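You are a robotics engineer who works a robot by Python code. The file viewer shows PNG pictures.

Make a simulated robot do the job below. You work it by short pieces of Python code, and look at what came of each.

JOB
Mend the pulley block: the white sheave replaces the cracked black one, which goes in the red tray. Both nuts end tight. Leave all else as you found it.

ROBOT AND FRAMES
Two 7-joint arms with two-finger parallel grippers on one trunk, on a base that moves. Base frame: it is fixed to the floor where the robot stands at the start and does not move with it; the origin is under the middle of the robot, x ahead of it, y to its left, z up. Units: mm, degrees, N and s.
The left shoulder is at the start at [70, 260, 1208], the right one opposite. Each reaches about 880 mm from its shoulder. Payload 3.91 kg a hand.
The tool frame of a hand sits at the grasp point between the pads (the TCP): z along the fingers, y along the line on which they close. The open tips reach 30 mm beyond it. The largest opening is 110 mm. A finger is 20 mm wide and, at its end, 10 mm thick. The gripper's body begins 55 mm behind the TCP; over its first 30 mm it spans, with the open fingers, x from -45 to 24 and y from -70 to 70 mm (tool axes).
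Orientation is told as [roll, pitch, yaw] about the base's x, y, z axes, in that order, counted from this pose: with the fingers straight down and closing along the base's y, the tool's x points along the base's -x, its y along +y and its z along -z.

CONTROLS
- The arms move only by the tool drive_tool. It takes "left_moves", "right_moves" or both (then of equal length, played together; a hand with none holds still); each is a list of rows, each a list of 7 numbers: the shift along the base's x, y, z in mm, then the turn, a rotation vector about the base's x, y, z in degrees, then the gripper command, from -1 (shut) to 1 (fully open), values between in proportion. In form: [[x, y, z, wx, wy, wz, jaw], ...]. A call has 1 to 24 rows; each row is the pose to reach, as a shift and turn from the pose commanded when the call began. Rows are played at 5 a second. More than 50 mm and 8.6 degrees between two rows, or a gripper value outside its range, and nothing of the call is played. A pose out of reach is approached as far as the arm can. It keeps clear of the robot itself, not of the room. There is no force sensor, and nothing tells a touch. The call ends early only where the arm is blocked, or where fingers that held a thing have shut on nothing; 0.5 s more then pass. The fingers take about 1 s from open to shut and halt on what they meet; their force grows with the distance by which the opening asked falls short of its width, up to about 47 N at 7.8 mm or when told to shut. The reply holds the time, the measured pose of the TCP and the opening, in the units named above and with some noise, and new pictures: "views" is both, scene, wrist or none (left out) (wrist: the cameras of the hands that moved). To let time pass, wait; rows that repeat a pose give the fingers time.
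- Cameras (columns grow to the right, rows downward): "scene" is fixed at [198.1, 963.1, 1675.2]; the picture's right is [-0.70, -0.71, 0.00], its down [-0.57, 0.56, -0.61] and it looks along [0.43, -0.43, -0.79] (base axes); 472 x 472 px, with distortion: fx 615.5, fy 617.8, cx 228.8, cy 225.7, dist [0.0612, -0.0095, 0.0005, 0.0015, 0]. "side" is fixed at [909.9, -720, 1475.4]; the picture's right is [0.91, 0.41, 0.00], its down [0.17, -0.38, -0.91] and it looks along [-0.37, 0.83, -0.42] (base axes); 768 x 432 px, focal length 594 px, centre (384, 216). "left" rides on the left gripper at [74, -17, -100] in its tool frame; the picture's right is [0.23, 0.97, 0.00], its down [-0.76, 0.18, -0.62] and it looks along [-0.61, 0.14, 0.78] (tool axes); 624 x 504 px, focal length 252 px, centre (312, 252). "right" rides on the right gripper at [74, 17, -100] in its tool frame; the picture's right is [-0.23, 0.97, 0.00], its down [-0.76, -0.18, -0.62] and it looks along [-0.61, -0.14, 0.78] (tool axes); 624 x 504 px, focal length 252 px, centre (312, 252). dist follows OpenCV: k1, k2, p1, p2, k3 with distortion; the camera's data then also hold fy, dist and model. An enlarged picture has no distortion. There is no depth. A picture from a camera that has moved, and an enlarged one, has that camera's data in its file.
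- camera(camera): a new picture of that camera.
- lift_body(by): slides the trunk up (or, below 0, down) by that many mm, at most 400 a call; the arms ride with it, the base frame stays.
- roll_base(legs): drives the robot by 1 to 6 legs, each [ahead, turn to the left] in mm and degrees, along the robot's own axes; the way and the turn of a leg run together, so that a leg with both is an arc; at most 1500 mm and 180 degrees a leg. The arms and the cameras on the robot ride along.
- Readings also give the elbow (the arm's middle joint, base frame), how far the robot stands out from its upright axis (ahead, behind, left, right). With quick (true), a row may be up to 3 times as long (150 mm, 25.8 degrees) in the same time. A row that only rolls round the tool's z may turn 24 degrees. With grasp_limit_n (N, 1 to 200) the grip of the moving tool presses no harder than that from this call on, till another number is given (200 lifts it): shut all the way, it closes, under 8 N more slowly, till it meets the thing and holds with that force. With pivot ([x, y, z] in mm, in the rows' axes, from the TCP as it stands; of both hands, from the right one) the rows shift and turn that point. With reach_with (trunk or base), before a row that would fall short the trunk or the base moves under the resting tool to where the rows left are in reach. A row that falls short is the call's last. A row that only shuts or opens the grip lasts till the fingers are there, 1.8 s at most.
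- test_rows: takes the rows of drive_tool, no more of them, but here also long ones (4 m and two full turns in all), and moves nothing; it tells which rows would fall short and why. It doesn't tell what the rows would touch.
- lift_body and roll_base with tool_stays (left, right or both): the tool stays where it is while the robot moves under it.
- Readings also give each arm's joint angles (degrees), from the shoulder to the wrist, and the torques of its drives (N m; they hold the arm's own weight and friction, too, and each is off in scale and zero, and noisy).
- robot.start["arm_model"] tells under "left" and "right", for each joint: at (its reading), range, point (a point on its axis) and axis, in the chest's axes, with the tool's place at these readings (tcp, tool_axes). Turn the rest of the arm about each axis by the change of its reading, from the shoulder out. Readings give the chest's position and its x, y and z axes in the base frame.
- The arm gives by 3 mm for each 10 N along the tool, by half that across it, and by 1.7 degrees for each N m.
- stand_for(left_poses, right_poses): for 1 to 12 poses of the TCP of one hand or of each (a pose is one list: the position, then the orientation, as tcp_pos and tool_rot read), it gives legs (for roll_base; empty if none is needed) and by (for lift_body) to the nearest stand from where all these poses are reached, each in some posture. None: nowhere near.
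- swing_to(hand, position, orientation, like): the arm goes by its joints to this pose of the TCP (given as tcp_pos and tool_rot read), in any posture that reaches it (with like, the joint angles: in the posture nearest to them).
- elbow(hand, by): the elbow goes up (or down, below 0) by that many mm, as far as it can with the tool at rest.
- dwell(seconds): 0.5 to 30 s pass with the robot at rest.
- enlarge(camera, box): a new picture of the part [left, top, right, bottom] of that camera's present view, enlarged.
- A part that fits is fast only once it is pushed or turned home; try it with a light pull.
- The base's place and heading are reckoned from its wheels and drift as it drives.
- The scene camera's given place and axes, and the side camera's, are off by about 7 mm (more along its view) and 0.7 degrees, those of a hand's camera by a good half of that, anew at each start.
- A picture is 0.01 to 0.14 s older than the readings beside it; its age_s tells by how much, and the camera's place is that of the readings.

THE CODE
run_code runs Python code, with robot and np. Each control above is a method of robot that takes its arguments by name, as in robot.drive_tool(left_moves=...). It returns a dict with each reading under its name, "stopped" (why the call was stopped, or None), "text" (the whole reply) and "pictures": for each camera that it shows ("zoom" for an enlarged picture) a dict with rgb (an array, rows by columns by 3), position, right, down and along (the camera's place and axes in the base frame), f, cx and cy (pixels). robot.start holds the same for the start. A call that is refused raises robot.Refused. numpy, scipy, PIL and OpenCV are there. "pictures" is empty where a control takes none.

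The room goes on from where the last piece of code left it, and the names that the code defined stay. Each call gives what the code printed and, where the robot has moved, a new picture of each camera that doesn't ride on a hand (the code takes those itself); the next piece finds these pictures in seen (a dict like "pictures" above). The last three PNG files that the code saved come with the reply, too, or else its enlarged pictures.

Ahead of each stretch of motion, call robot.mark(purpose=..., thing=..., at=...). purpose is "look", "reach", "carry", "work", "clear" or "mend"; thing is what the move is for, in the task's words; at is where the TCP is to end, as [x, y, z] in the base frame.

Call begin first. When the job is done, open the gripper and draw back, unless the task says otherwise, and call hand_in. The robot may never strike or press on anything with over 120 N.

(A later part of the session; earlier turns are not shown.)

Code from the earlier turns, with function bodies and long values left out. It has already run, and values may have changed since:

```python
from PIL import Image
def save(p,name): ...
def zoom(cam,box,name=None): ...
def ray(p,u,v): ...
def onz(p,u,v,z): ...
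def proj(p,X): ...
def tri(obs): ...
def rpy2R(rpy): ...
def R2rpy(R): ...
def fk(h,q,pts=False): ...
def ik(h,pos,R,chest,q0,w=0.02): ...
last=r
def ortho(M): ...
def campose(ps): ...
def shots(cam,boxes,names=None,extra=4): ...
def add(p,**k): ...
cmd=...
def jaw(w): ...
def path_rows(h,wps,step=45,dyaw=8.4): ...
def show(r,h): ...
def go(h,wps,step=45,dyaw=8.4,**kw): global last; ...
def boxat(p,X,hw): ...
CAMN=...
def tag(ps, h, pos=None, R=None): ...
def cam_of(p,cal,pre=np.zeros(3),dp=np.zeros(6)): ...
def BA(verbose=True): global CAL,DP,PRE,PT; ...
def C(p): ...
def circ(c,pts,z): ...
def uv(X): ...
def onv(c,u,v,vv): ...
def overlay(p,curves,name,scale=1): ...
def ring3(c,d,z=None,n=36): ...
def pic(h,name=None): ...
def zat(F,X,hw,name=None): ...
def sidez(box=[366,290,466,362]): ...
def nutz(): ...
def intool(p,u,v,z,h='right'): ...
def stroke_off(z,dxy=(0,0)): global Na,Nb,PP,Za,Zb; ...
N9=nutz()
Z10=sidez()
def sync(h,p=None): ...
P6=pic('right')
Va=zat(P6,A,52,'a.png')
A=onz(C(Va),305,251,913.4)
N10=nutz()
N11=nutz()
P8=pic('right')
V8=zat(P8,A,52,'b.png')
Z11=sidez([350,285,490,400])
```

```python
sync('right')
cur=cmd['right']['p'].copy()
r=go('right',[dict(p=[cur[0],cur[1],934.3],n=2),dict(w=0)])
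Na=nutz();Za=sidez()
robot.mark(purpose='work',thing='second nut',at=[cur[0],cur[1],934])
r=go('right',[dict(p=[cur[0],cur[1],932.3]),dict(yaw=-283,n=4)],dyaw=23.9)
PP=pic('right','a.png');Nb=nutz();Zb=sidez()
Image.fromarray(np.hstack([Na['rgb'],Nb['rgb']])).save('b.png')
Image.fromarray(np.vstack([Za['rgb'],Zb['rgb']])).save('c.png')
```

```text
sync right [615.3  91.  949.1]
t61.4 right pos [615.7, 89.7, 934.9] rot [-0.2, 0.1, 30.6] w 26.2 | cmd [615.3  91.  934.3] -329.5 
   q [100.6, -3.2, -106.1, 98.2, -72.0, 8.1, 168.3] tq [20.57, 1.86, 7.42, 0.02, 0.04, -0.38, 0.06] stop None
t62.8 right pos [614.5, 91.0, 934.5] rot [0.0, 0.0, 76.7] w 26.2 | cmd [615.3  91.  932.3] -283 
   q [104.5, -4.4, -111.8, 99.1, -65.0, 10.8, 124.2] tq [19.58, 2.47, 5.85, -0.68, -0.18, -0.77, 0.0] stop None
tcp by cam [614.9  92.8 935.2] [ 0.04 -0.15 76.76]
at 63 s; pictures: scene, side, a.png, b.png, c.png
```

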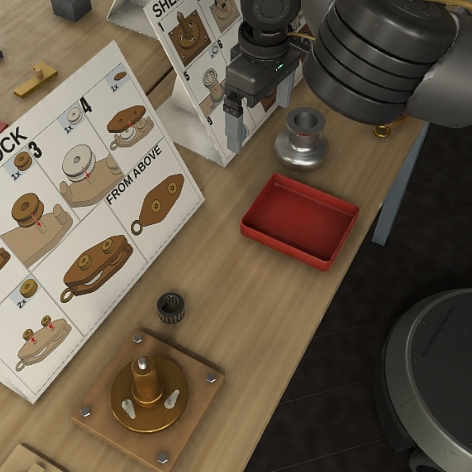

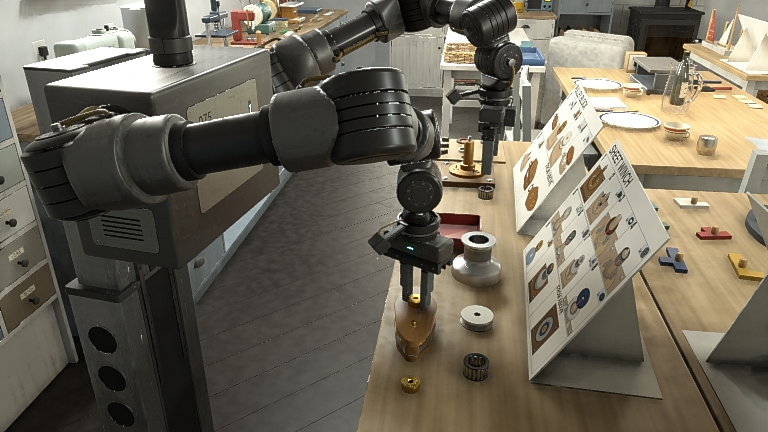

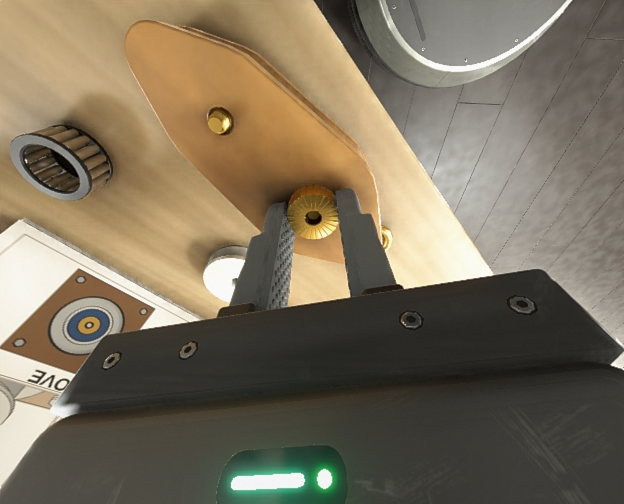

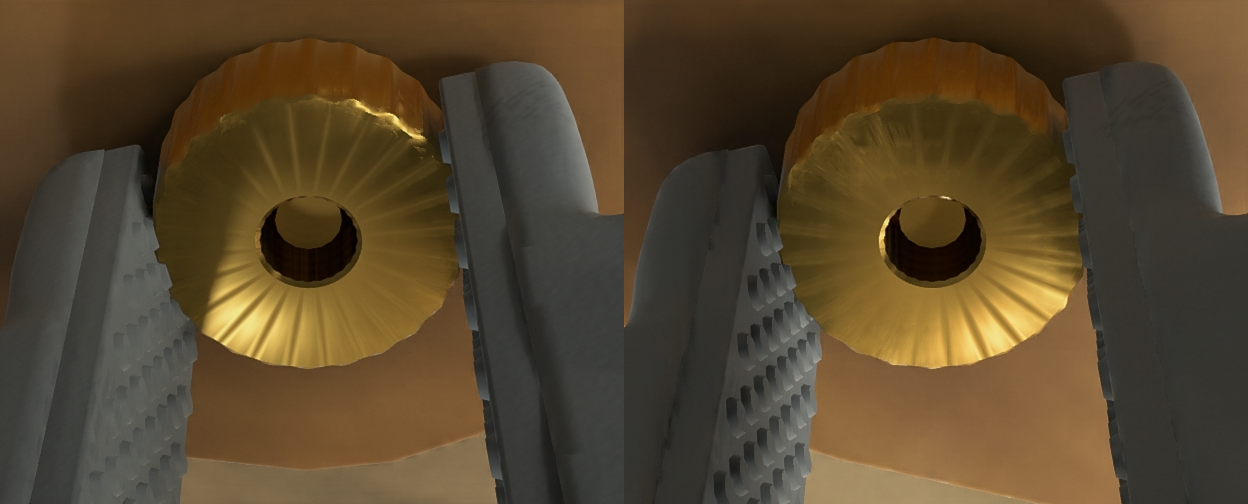

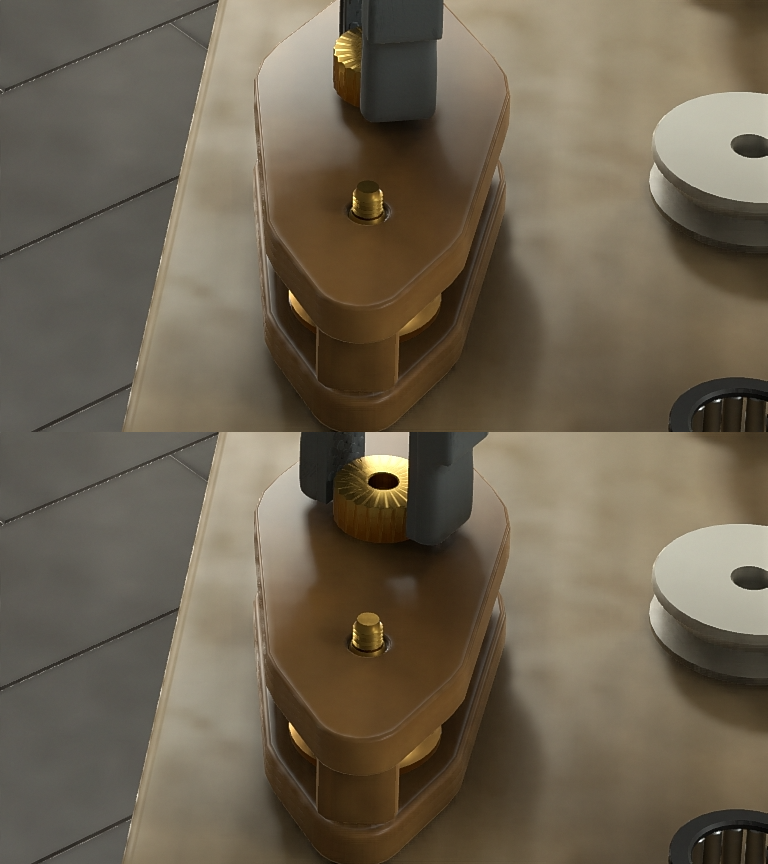

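```python
cmd['right']['p'][2]+=0.6
go('right',[dict(yaw=13)],dyaw=23.9)
NS=[nutz()]
for k in range(3):
    p=cmd['right']['p'].copy();p[2]=934.0+1.19*(k+1)
    go('right',[dict(p=p,w=42),dict(w=42),dict(yaw=-329),dict(w=0)],dyaw=23.9)
    if last['stopped'] or not 24<last['right_grip_width']<29: break
    NS.append(nutz())
    go('right',[dict(yaw=13)],dyaw=23.9)
    NS.append(nutz())
    if last['stopped']: break
PP=pic('right','a.png');Zb=sidez();save(Zb,'c.png')
Image.fromarray(np.hstack([n['rgb'][150:350,222:402] for n in NS])).save('b.png')
```

```text
t65.9 right pos [616.9, 89.7, 935.9] rot [0.1, -0.3, 12.8] w 26.1 | cmd [615.3  91.  932.9] 13 
   q [116.6, -10.7, -129.2, 101.9, -42.1, 17.1, -164.0] tq [15.25, 1.51, 4.57, -0.15, 0.39, 0.05, 0.05] stop None
t70.4 right pos [614.9, 91.9, 934.6] rot [-0.1, 0.0, 30.8] w 26.8 | cmd [615.3  91.  935.2] -329 
   q [100.7, -3.3, -106.1, 98.3, -72.1, 8.1, 168.4] tq [19.85, 1.1, 7.3, 0.14, 0.01, 0.12, 0.03] stop None
t73.9 right pos [616.5, 89.8, 935.8] rot [0.1, -0.1, 13.0] w 26.7 | cmd [615.3  91.  935.2] 13 
   q [116.6, -10.7, -129.2, 101.9, -42.2, 17.3, -164.3] tq [17.68, 2.55, 5.02, -0.26, 0.25, 0.4, -0.03] stop None
t78.3 right pos [614.9, 90.5, 935.8] rot [-0.2, -0.1, 30.9] w 26.4 | cmd [615.3  91.  936.4] -329 
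   q [101.1, -3.5, -106.8, 98.3, -71.4, 8.4, 168.4] tq [21.09, 1.04, 7.73, -0.64, 0.3, -0.45, 0.0] stop None
t81.8 right pos [615.8, 90.9, 935.8] rot [0.0, 0.1, 13.4] w 26.4 | cmd [615.3  91.  936.4] 13 
   q [116.7, -10.8, -129.3, 102.0, -41.9, 17.6, -164.6] tq [18.51, 3.15, 4.34, -1.05, 0.02, -0.23, 0.02] stop None
t86.2 right pos [615.2, 91.2, 937.0] rot [-0.2, -0.1, 30.8] w 26.5 | cmd [615.3  91.  937.6] -329 
   q [101.1, -3.3, -106.1, 98.5, -72.1, 8.4, 168.6] tq [20.25, 0.98, 7.26, -0.93, 0.17, -0.58, 0.0] stop None
t89.7 right pos [616.1, 90.3, 938.8] rot [0.1, -0.1, 13.3] w 26.5 | cmd [615.3  91.  937.6] 13 
   q [117.0, -10.7, -129.1, 102.1, -42.1, 17.7, -164.5] tq [17.88, 2.98, 4.17, -1.27, 0.05, -0.41, -0.02] stop None
tcp by cam [614.6  90.7 940.4] [ 0.03 -0.17 13.42]
at 90 s; pictures: scene, side, a.png, c.png, b.png
```

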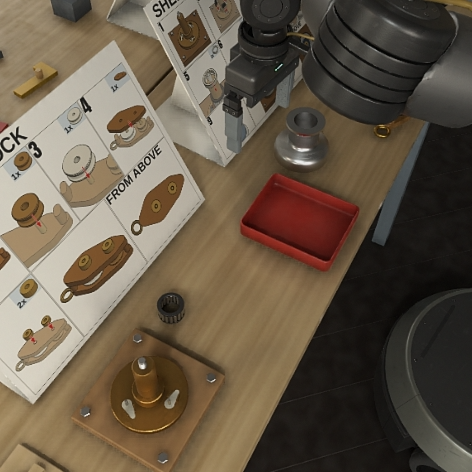

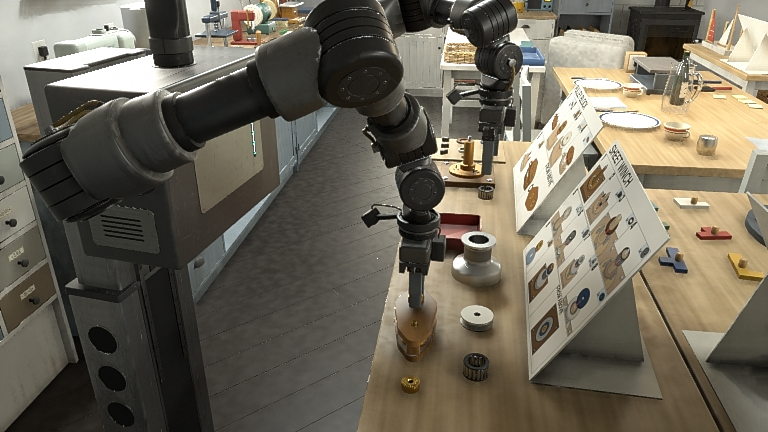

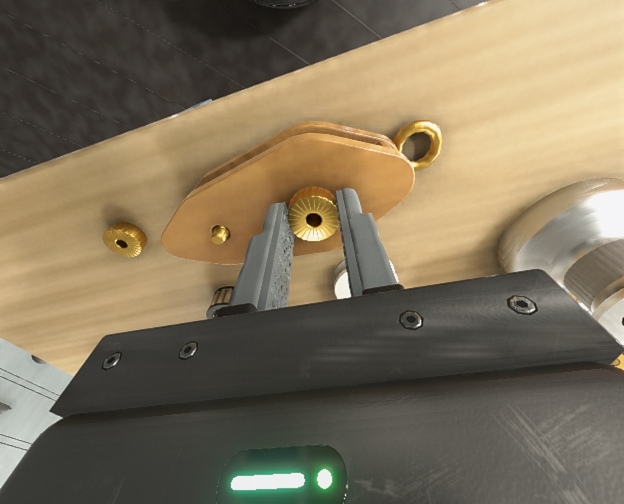

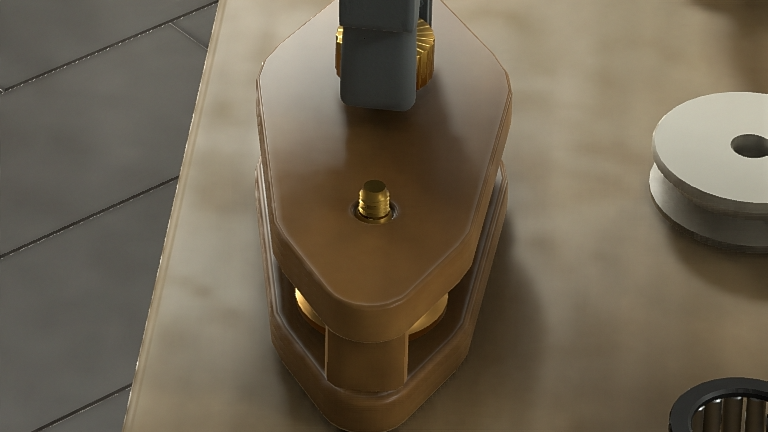

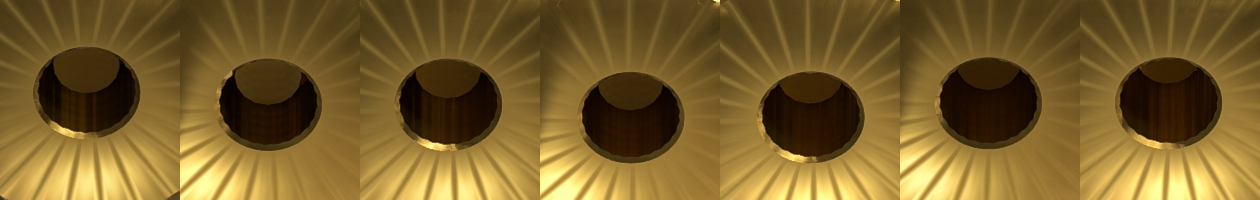

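```python
robot.mark(purpose='carry',thing='second nut',at=[712,-62,893])
Na=NS[-1];Za=Zb
r=go('right',[dict(p=cmd['right']['p']+[0,0,5])])
Nb=nutz();Zb=sidez()
Image.fromarray(np.hstack([Na['rgb'],Nb['rgb']])).save('b.png')
Image.fromarray(np.vstack([Za['rgb'],Zb['rgb']])).save('c.png')
```

```text
t90.3 right pos [615.7, 90.4, 940.9] rot [0.2, 0.0, 13.1] w 26.5 | cmd [615.3  91.  942.6] 13 
   q [117.2, -10.4, -128.8, 102.3, -42.1, 17.7, -164.3] tq [21.99, 4.87, 6.33, -2.2, -0.19, -0.24, 0.07] stop None
at 90 s; pictures: scene, side, b.png, c.png
```

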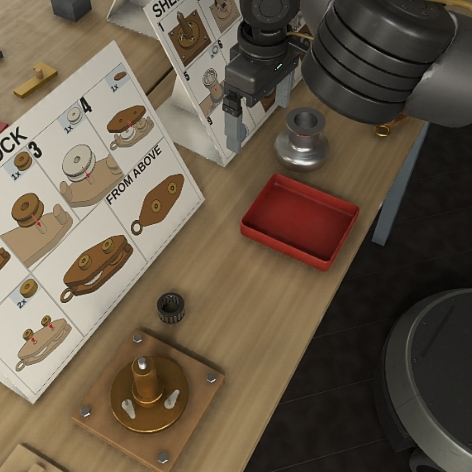

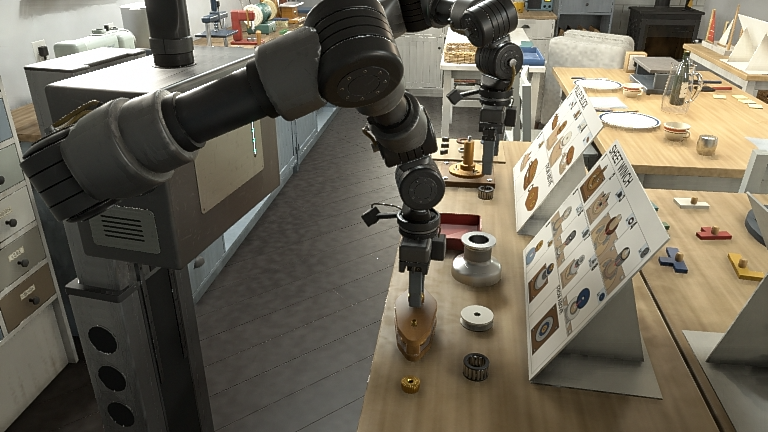

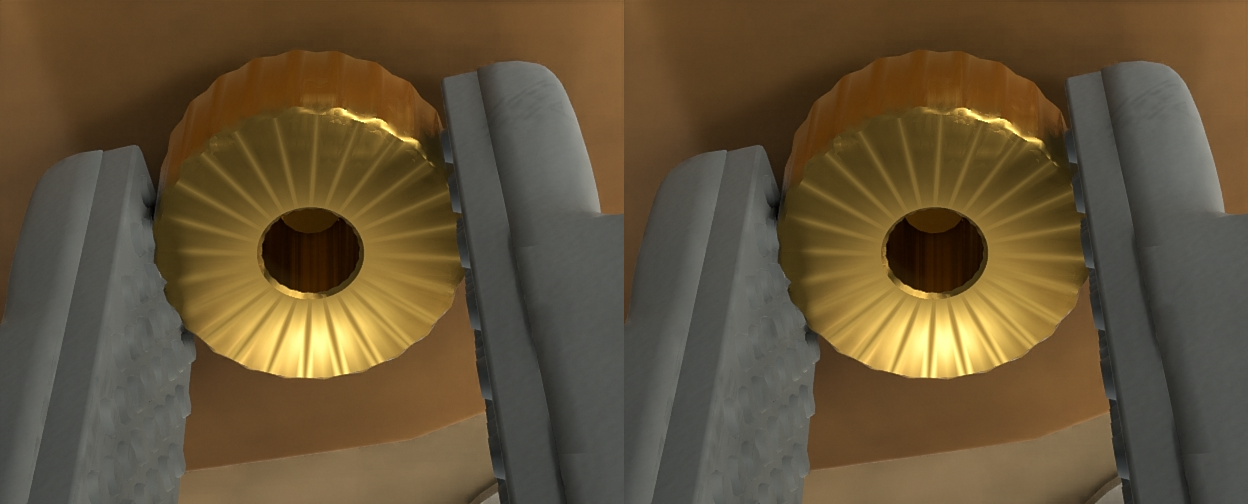

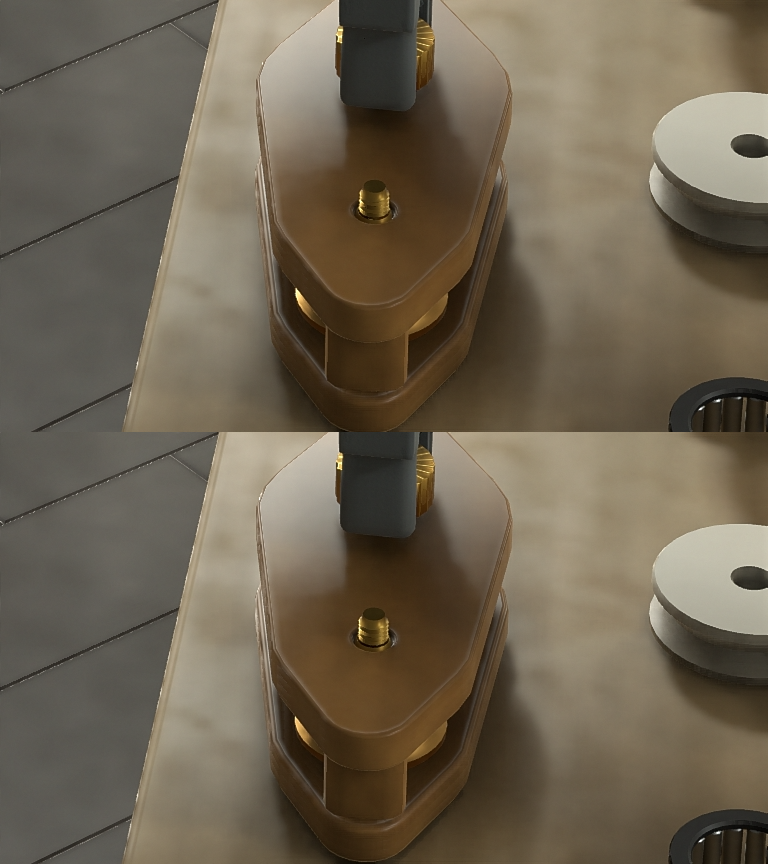

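```python
robot.mark(purpose='work',thing='second nut',at=[615.3,91,939])
p=cmd['right']['p'].copy();p[2]=938.8
go('right',[dict(p=p),dict(w=42),dict(yaw=-178),dict(w=0)],dyaw=23.9)
Na=nutz()
go('right',[dict(yaw=13)],dyaw=23.9)
Nm=nutz();Za=sidez()
r=go('right',[dict(p=cmd['right']['p']+[0,0,4])])
Nb=nutz();Zb=sidez()
Image.fromarray(np.hstack([n['rgb'][:,130:500] for n in (Na,Nm,Nb)])).save('b.png')
Image.fromarray(np.vstack([Za['rgb'],Zb['rgb']])).save('c.png')
```

```text
t93.9 right pos [615.4, 90.3, 938.6] rot [0.0, -0.2, -178.2] w 26.8 | cmd [615.3  91.  938.8] -178 
   q [102.0, -3.3, -107.3, 98.5, -70.4, 9.4, 17.6] tq [20.62, 1.31, 7.23, -0.5, 0.09, -0.37, 0.03] stop None
t96.2 right pos [615.2, 90.1, 938.8] rot [-0.2, -0.1, 13.0] w 26.8 | cmd [615.3  91.  938.8] 13 
   q [116.7, -10.5, -128.6, 102.0, -42.8, 17.6, -164.4] tq [18.91, 3.82, 5.21, -2.12, 0.12, -0.21, 0.04] stop None
t96.9 right pos [615.6, 89.6, 942.9] rot [-0.1, -0.1, 13.0] w 26.8 | cmd [615.3  91.  942.8] 13 
   q [117.1, -10.4, -128.4, 102.0, -42.9, 18.0, -164.4] tq [19.9, 3.67, 5.62, -2.11, -0.06, -0.17, 0.05] stop None
at 97 s; pictures: scene, side, b.png, c.png
```

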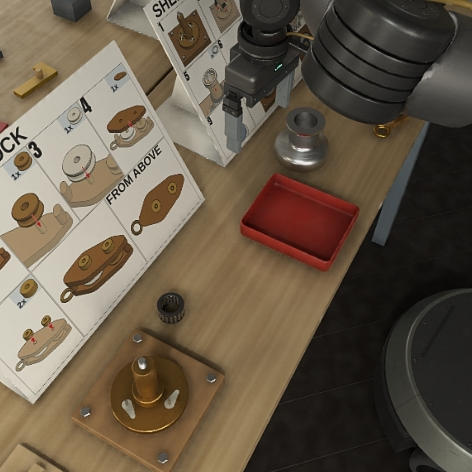

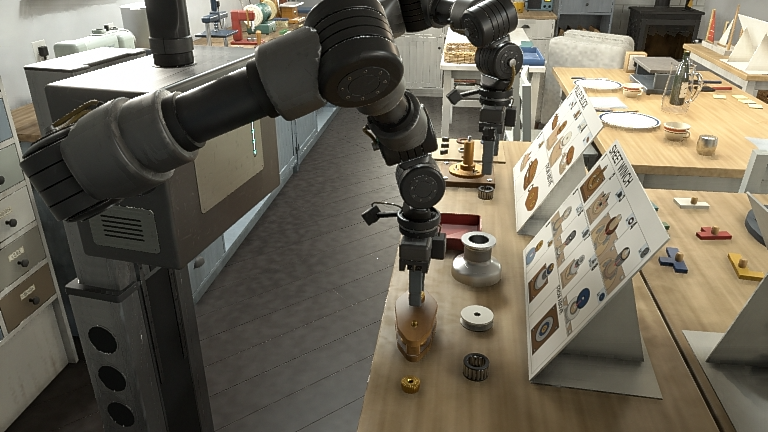

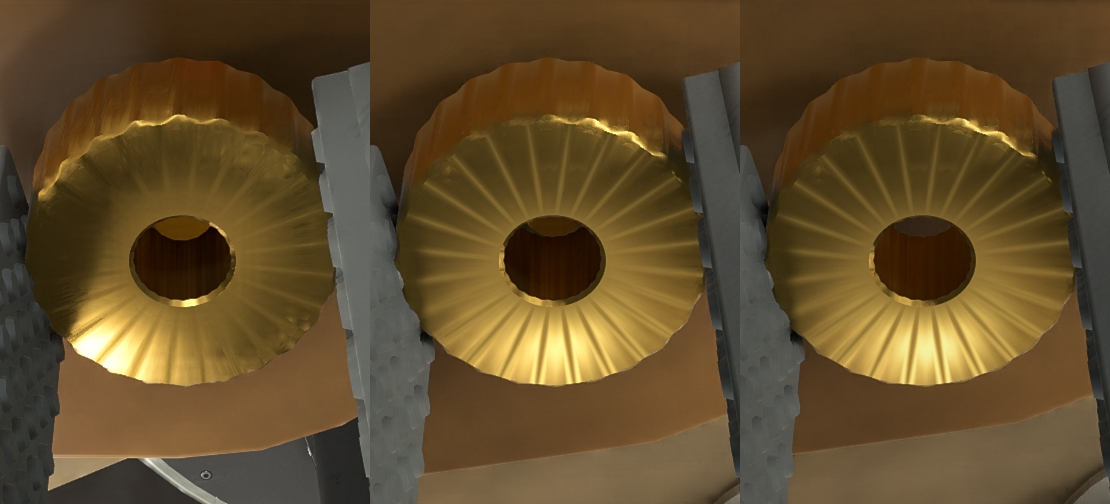

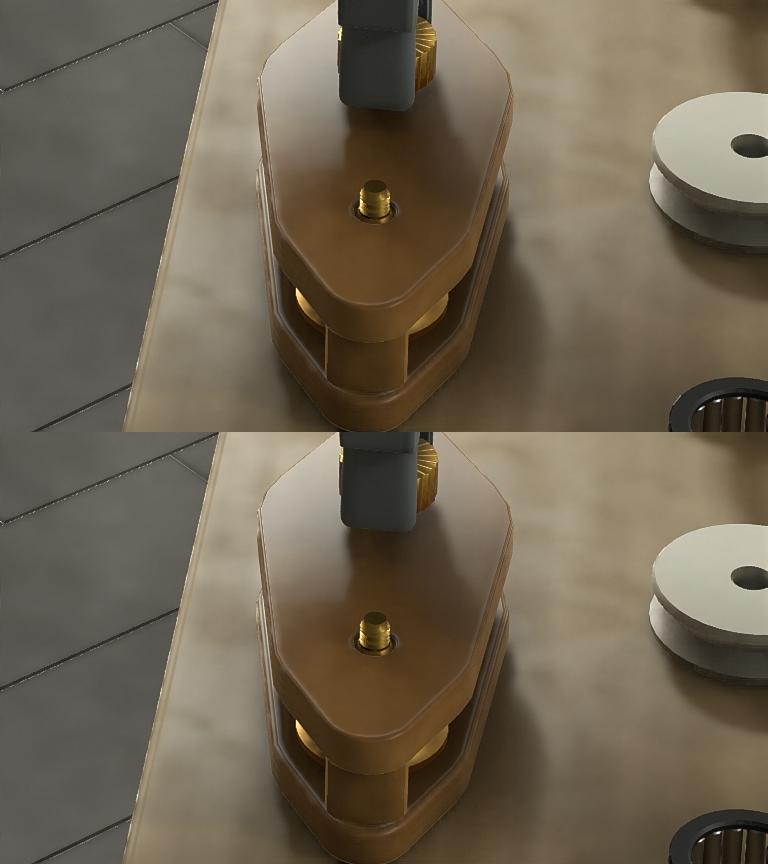

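```python
robot.mark(purpose='carry',thing='second nut',at=[722,-68,891.5])
r=go('right',[dict(p=[615.3,91,958]),dict(p=[640,55,968],yaw=5),dict(p=[700,-45,955],yaw=-16),dict(p=[720,-66,925],yaw=-24),dict(p=[722,-68,900],yaw=-30),dict(p=[722,-68,891.8],n=2)])
N10=nutz()
robot.mark(purpose='clear',thing='second nut',at=[722,-68,892])
r=go('right',[dict(w=42)]);N11=nutz();P9=pic('right','b.png')
Image.fromarray(np.hstack([N10['rgb'],N11['rgb']])).save('a.png')
Z12=sidez([352,280,480,352]);save(Z12,'c.png')
```

```text
t99.2 right pos [722.6, -69.4, 891.9] rot [0.0, 0.0, -30.0] w 26.8 | cmd [722.  -68.  891.8] -30 
   q [107.0, 12.8, -132.0, 97.4, -50.4, 11.8, -149.6] tq [22.63, -0.23, 6.27, -0.93, 0.12, -0.33, 0.01] stop None
t100.0 right pos [722.7, -69.3, 891.8] rot [0.0, 0.0, -30.0] w 41.6 | cmd [722.  -68.  891.8] -30 
   q [106.9, 12.8, -132.0, 97.4, -50.4, 11.8, -149.6] tq [22.66, 0.1, 6.21, -0.88, 0.03, -0.28, 0.04] stop None
tcp by cam [721.8 -67.5 892.5] [  0.05  -0.09 -30.05]
at 100 s; pictures: scene, side, b.png, a.png, c.png
```

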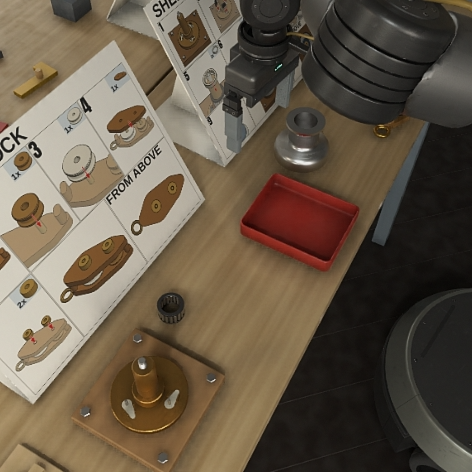

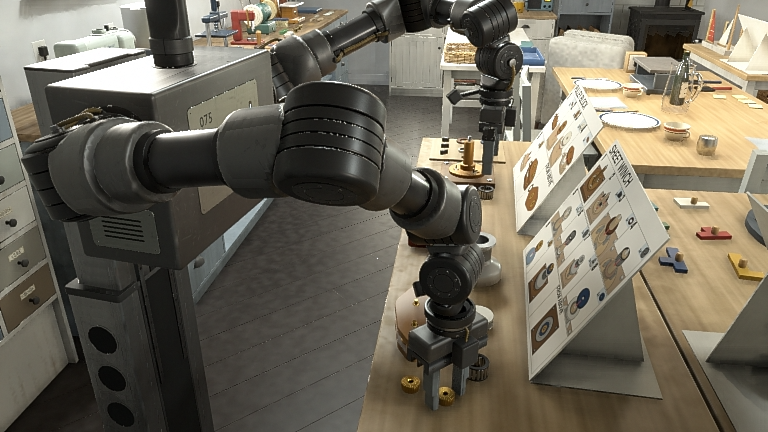

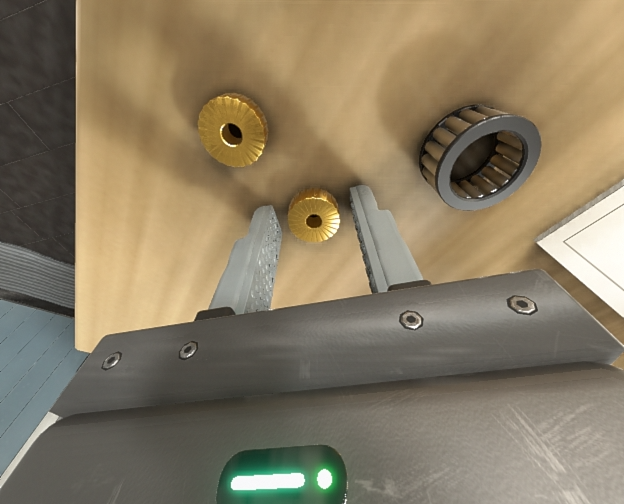

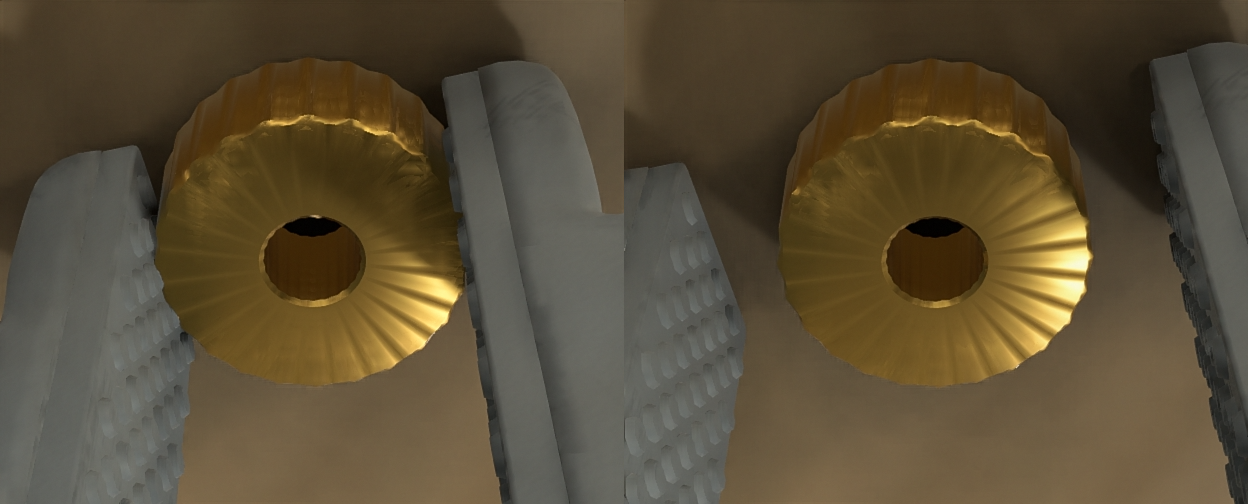

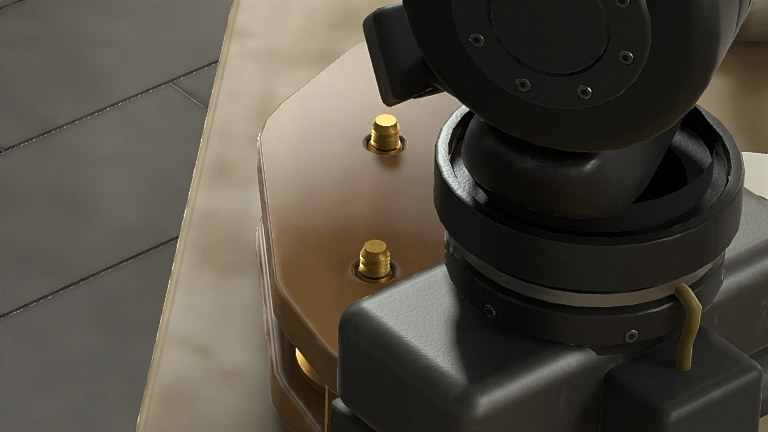

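```python
NUTB=onz(C(P9),231,135,871.5);NUTA=onz(C(P9),314,221.5,871.5);print(NUTA,NUTB)
pA=onz(C(Z12),385,119,909.3);pB=onz(C(Z12),375,246,909.3);print(pA,pB,np.linalg.norm(pA-pB))
bv=(pA-pB)/np.linalg.norm(pA-pB);ang=np.degrees(np.arctan2(bv[1],bv[0]))-180;print(ang)
g=pA-bv*25
robot.mark(purpose='reach',thing='top cheek of the pulley block',at=[g[0],g[1],919])
r=go('right',[dict(p=[722,-68,915],yaw=-33),dict(p=[710,-52,945],yaw=-41,w=60),dict(p=[660,15,962],yaw=-58,w=90),dict(p=[g[0],g[1],952],yaw=ang,n=3)])
P10=pic('right','a.png');V10=zat(P10,(pA+pB)/2,100,'b.png');print(proj(C(V10),pA),proj(C(V10),pB))
```

```text
[722.62961595 -68.56123881 871.5       ] [666.2942019  -65.00831945 871.5       ]
[613.63609538  91.63939978 909.3       ] [633.37900561  32.26943918 909.3       ] 62.5665623565779
-71.60594964350115
t102.2 right pos [621.4, 67.3, 950.9] rot [0.2, 0.1, -71.9] w 90.2 | cmd [621.5  67.9 952. ] -71.6 
   q [109.3, -1.5, -115.1, 103.7, -60.8, 12.8, -86.1] tq [20.48, 2.45, 6.92, -0.68, 0.15, -0.31, -0.01] stop None
tcp by cam [620.6  65.1 950.2] [  0.16   0.03 -71.82]
[273.48770363  99.05162055] [344.47011537 375.22670362]
at 102 s; pictures: scene, side, a.png, b.png
```

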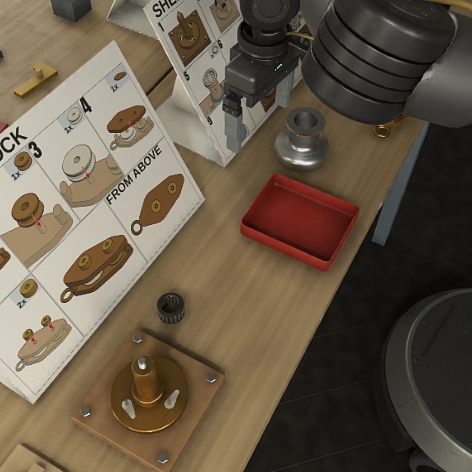

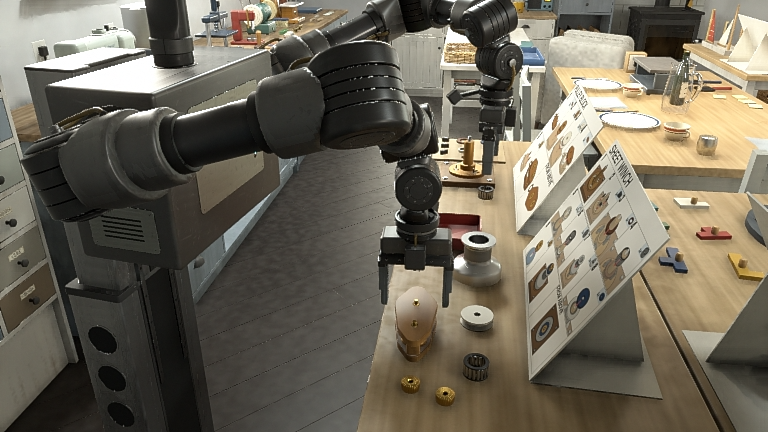

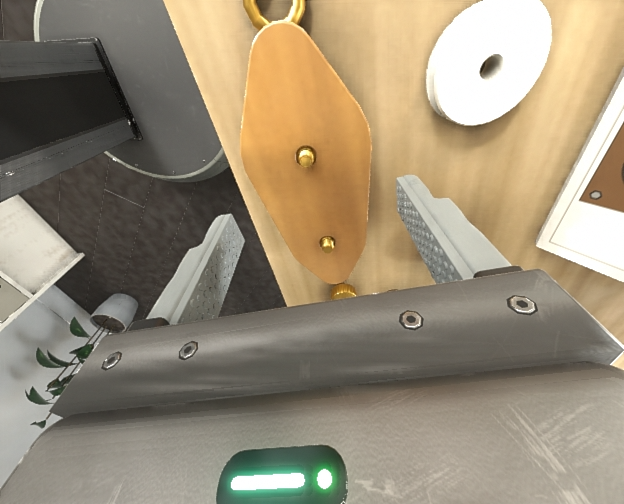

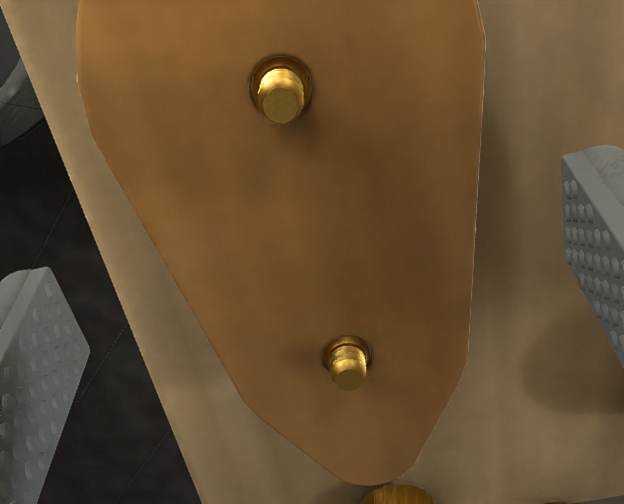

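```python
zt=950.8
for q in [(282.5,105.5),(349,379.5)]: print('pin',intool(V10,*q,zt-909.3).round(1))
for q in [(281,85),(347,356),(250,86),(312,84),(78,75),(92,136),(248,403),(467,365),(485,47),(477,2),(78,2)]: print(q,intool(V10,*q,zt-901.3).round(1))
Vw=zat(P10,PT['W'],85,'a.png');print(proj(C(Vw),PT['W']))
Vc=zoom('right',[225,90,395,227],'b.png')
```

```text
pin [24.4  1.6 41.5]
pin [-38.    1.3  41.5]
(281, 85) [25.4  1.4 49.5]
(347, 356) [-37.4   1.4  49.5]
(250, 86) [26.5 -4.1 49.5]
(312, 84) [24.3  6.9 49.5]
(78, 75) [ 35.4 -33.8  49.5]
(92, 136) [ 24.4 -35.7  49.5]
(248, 403) [-45.8 -24.6  49.5]
(467, 365) [-46.2  28.   49.5]
(485, 47) [23.6 38.  49.5]
(477, 2) [31.3 37.3 49.5]
(78, 2) [ 46.8 -29.   49.5]
[313.53672151 252.44686509]
at 102 s; pictures: a.png, b.png
```

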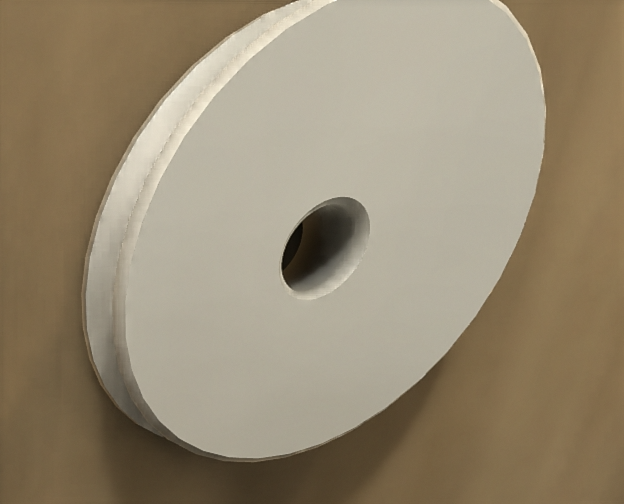

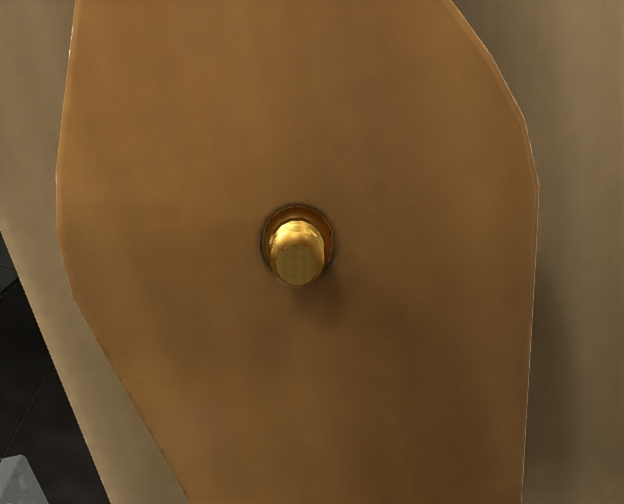

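```python
def Rc(h): return rpy2R([0,0,cmd[h]['yaw']])
g=cmd['right']['p']+Rc('right')@[22,1.4,0]
robot.mark(purpose='reach',thing='top cheek of the pulley block',at=[g[0],g[1],919.5])
r=go('right',[dict(p=[g[0],g[1],938],n=2),dict(p=[g[0],g[1],919.5],n=2),dict(w=0)])
CB=[232,170,402,307]
Ca=zoom('right',CB);Za=sidez([352,280,480,352]);Pg=pic('right');cheek_cmd=dict(p=cmd['right']['p'].copy(),yaw=cmd['right']['yaw'])
robot.mark(purpose='carry',thing='top cheek of the pulley block',at=[g[0],g[1],960])
r=go('right',[dict(p=[g[0],g[1],926.5],n=2)])
Cb=zoom('right',CB);Zb=sidez([352,280,480,352])
Image.fromarray(np.hstack([Ca['rgb'],Cb['rgb']])).save('b.png')
Image.fromarray(np.vstack([Za['rgb'],Zb['rgb']])).save('c.png')
```

```text
t104.3 right pos [616.5, 87.5, 918.4] rot [0.2, 0.1, -71.8] w 72.4 | cmd [615.9  89.2 919.5] -71.6 
   q [105.4, -5.4, -116.6, 99.5, -60.0, 10.4, -86.2] tq [20.62, 1.97, 6.88, -0.51, 0.1, -0.29, 0.04] stop None
tcp by cam [616.3  87.9 917.6] [  0.18  -0.02 -71.62]
t105.2 right pos [615.5, 88.2, 924.9] rot [0.2, 0.0, -71.8] w 72.4 | cmd [615.9  89.2 926.5] -71.6 
   q [106.1, -5.3, -116.1, 99.8, -60.3, 11.1, -86.0] tq [21.48, 2.36, 7.7, -0.6, 0.25, -0.27, -0.01] stop None
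at 105 s; pictures: scene, side, b.png, c.png
```

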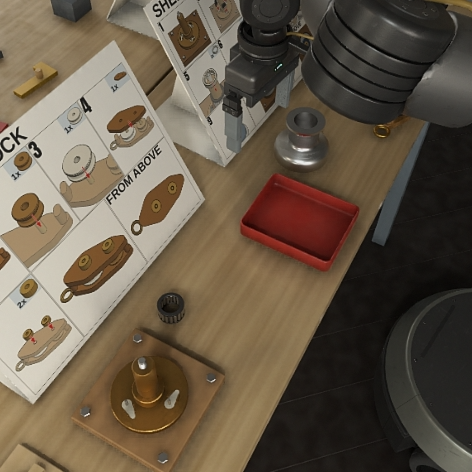

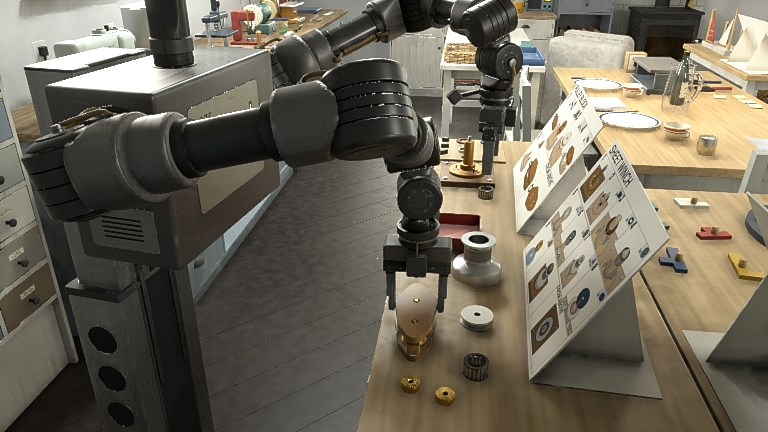

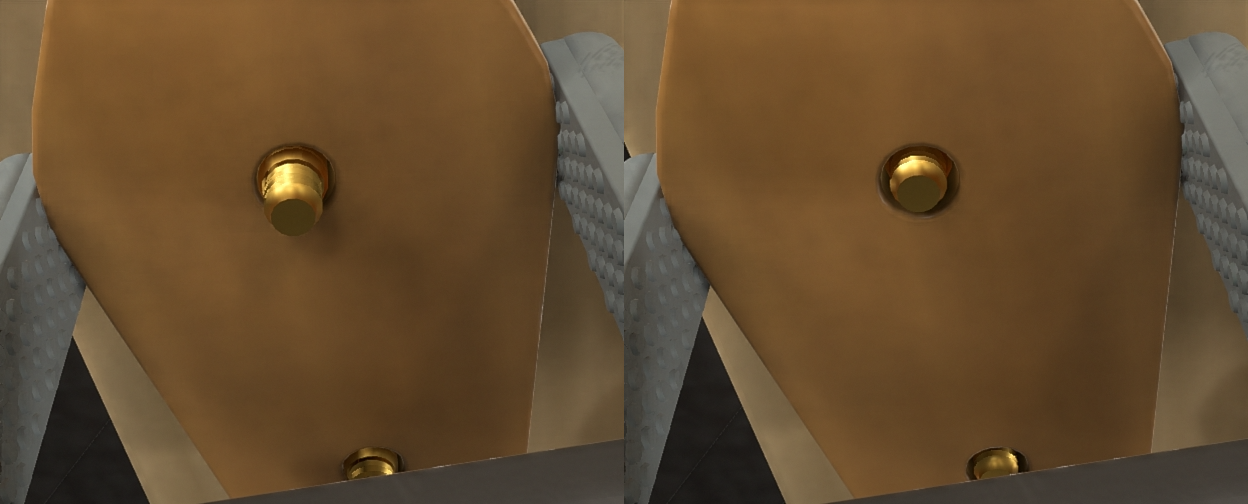

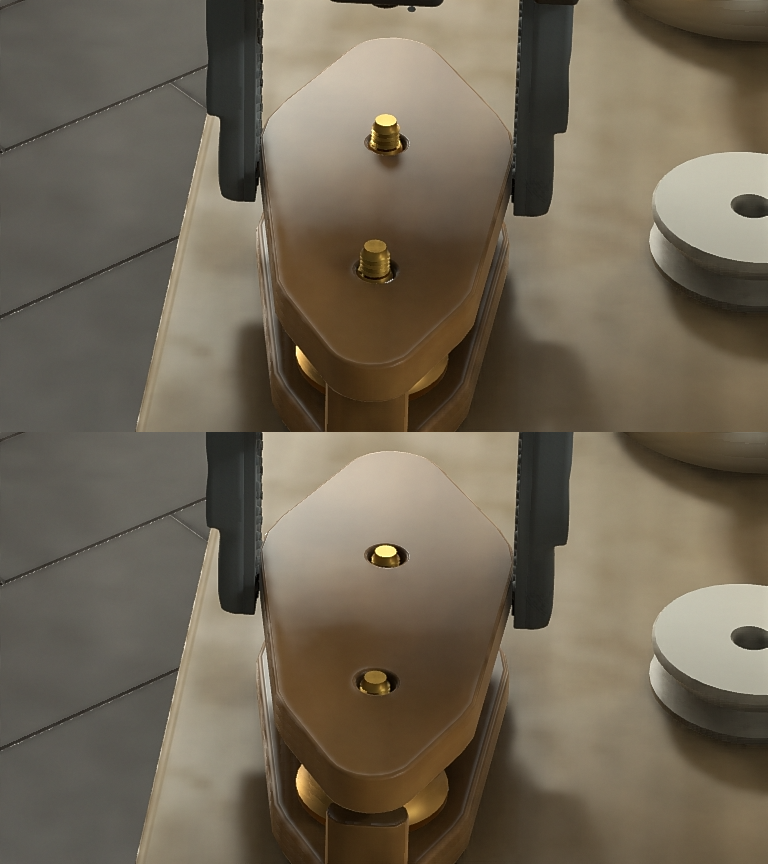

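```python
def go2(wl,wr,step=45,dyaw=8.4,**kw):
    global last
    rl,el=path_rows('left',wl,step,dyaw);rr,er=path_rows('right',wr,step,dyaw)
    n=max(len(rl),len(rr));rl+=[rl[-1]]*(n-len(rl));rr+=[rr[-1]]*(n-len(rr))
    r=robot.drive_tool(left_moves=rl,right_moves=rr,**kw);last=r
    cmd['left'].update(el);cmd['right'].update(er);show(r,'left');show(r,'right')
    if r['stopped'] or 'short' in r['text']: print(r['text'])
    return r
wl=[dict(p=[636,425,1068],yaw=0,n=3),dict(p=[612,190,1015],yaw=-45,n=8)]
print(robot.test_rows(left_moves=path_rows('left',wl+[dict(p=[614,92,955],yaw=-71.6),dict(p=[614,92,903])])[0])['text'])
wr=[dict(p=[g[0],g[1],945],n=2),dict(p=[g[0]+1,g[1]-3,960],n=1),dict(p=[g[0]+9,g[1]-28,972],n=1),dict(p=[690,-165,972],n=7)]
robot.mark(purpose='carry',thing='top cheek of the pulley block',at=[690,-165,972])
r=go2(wl,wr)
L2=pic('left','a.png');R11=pic('right','b.png');Z13=sidez([352,280,500,363]);save(Z13,'c.png')
```

```text
left hand would fall short: row 12, 13, 14, 15, 16, 17 (row 12: the arm would meet the other arm; short by 10.0 mm and 2.0 degrees; the last pose is in reach with the trunk moved by -400.0 mm; with reach_with the robot looks for a place from which the rows are in reach)
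t108.6 left pos [615.5, 189.9, 1014.6] rot [0.0, 0.3, -44.8] w 110.0 | cmd [ 612.  190. 1015.] -45 
   q [115.9, 15.7, -112.7, 114.0, -66.3, 16.9, 134.1] tq [15.81, -0.08, 7.91, -2.51, 0.07, -0.07, 0.05] stop None
t108.6 right pos [690.1, -166.4, 971.7] rot [-0.1, 0.0, -71.6] w 72.4 | cmd [ 690. -165.  972.] -71.6 
   q [115.7, 31.1, -125.5, 113.6, -62.0, 11.8, -112.0] tq [19.65, -2.19, 6.92, -0.96, -0.04, -0.35, 0.07] stop None
tcp by cam [ 614.6  190.9 1015.8] [  0.02   0.27 -44.93]
tcp by cam [ 690.6 -165.4  972.5] [ -0.11  -0.01 -71.61]
at 109 s; pictures: scene, side, a.png, b.png, c.png
```

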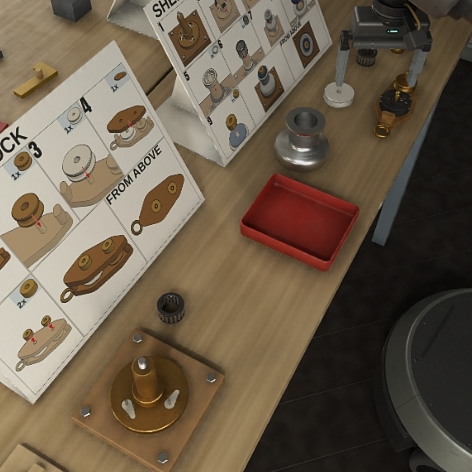

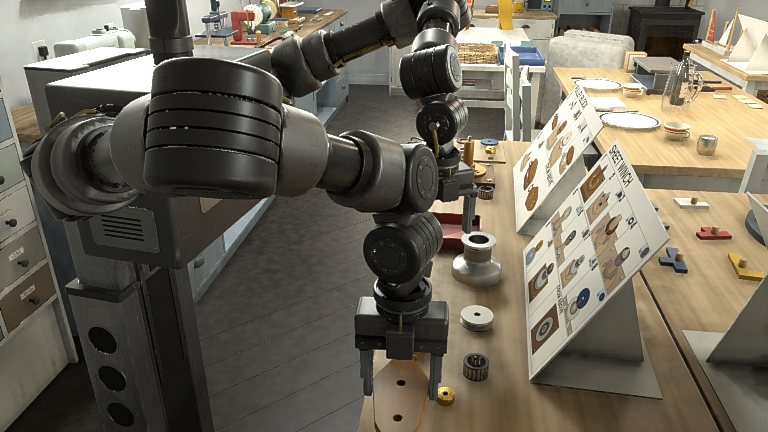

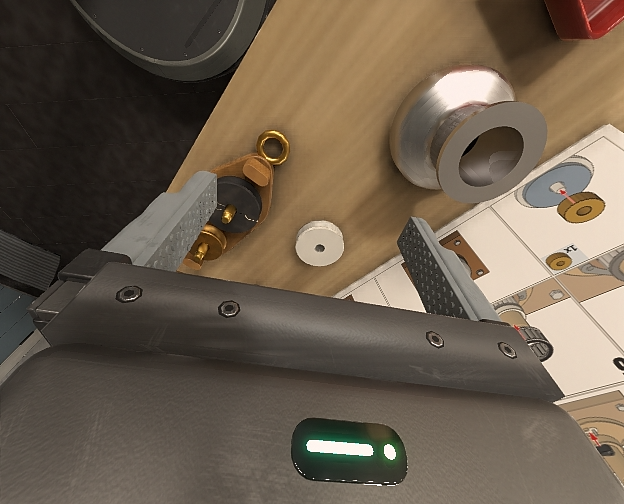

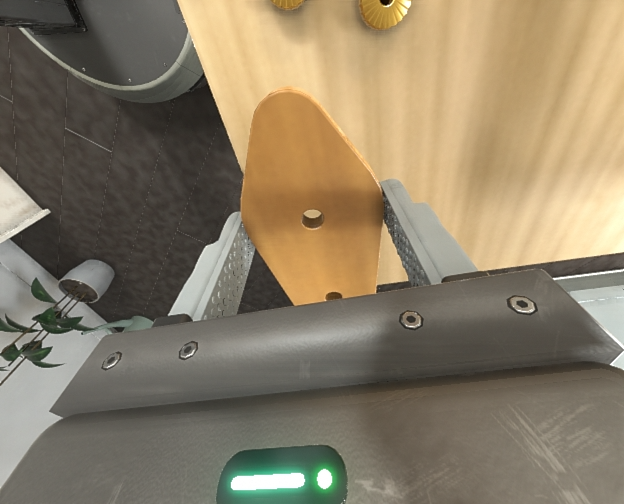

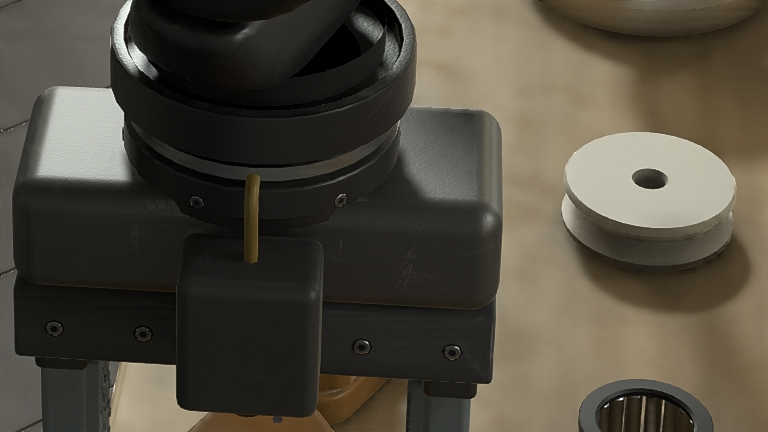

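```python
cmd['left']['p']=np.array([614.5,190.3,1015.1]);L2=pic('left')
U1=zoom('left',[180,160,284,244]);U2=zoom('left',[268,202,372,286]);U3=zoom('left',[370,200,474,284]);U4=zoom('left',[420,95,564,211])
for p in (U1,U2,U3,U4): p['st']=L2['st']
Image.fromarray(np.hstack([U1['rgb'],U2['rgb']])).save('a.png')
Image.fromarray(np.hstack([U3['rgb'],U4['rgb']])).save('b.png')
SB=[355,62,435,142];SC0=zoom('scene',SB,'c.png')
```

```text
tcp by cam [ 614.6  190.9 1015.8] [  0.02   0.27 -44.93]
at 109 s; pictures: a.png, b.png, c.png
```

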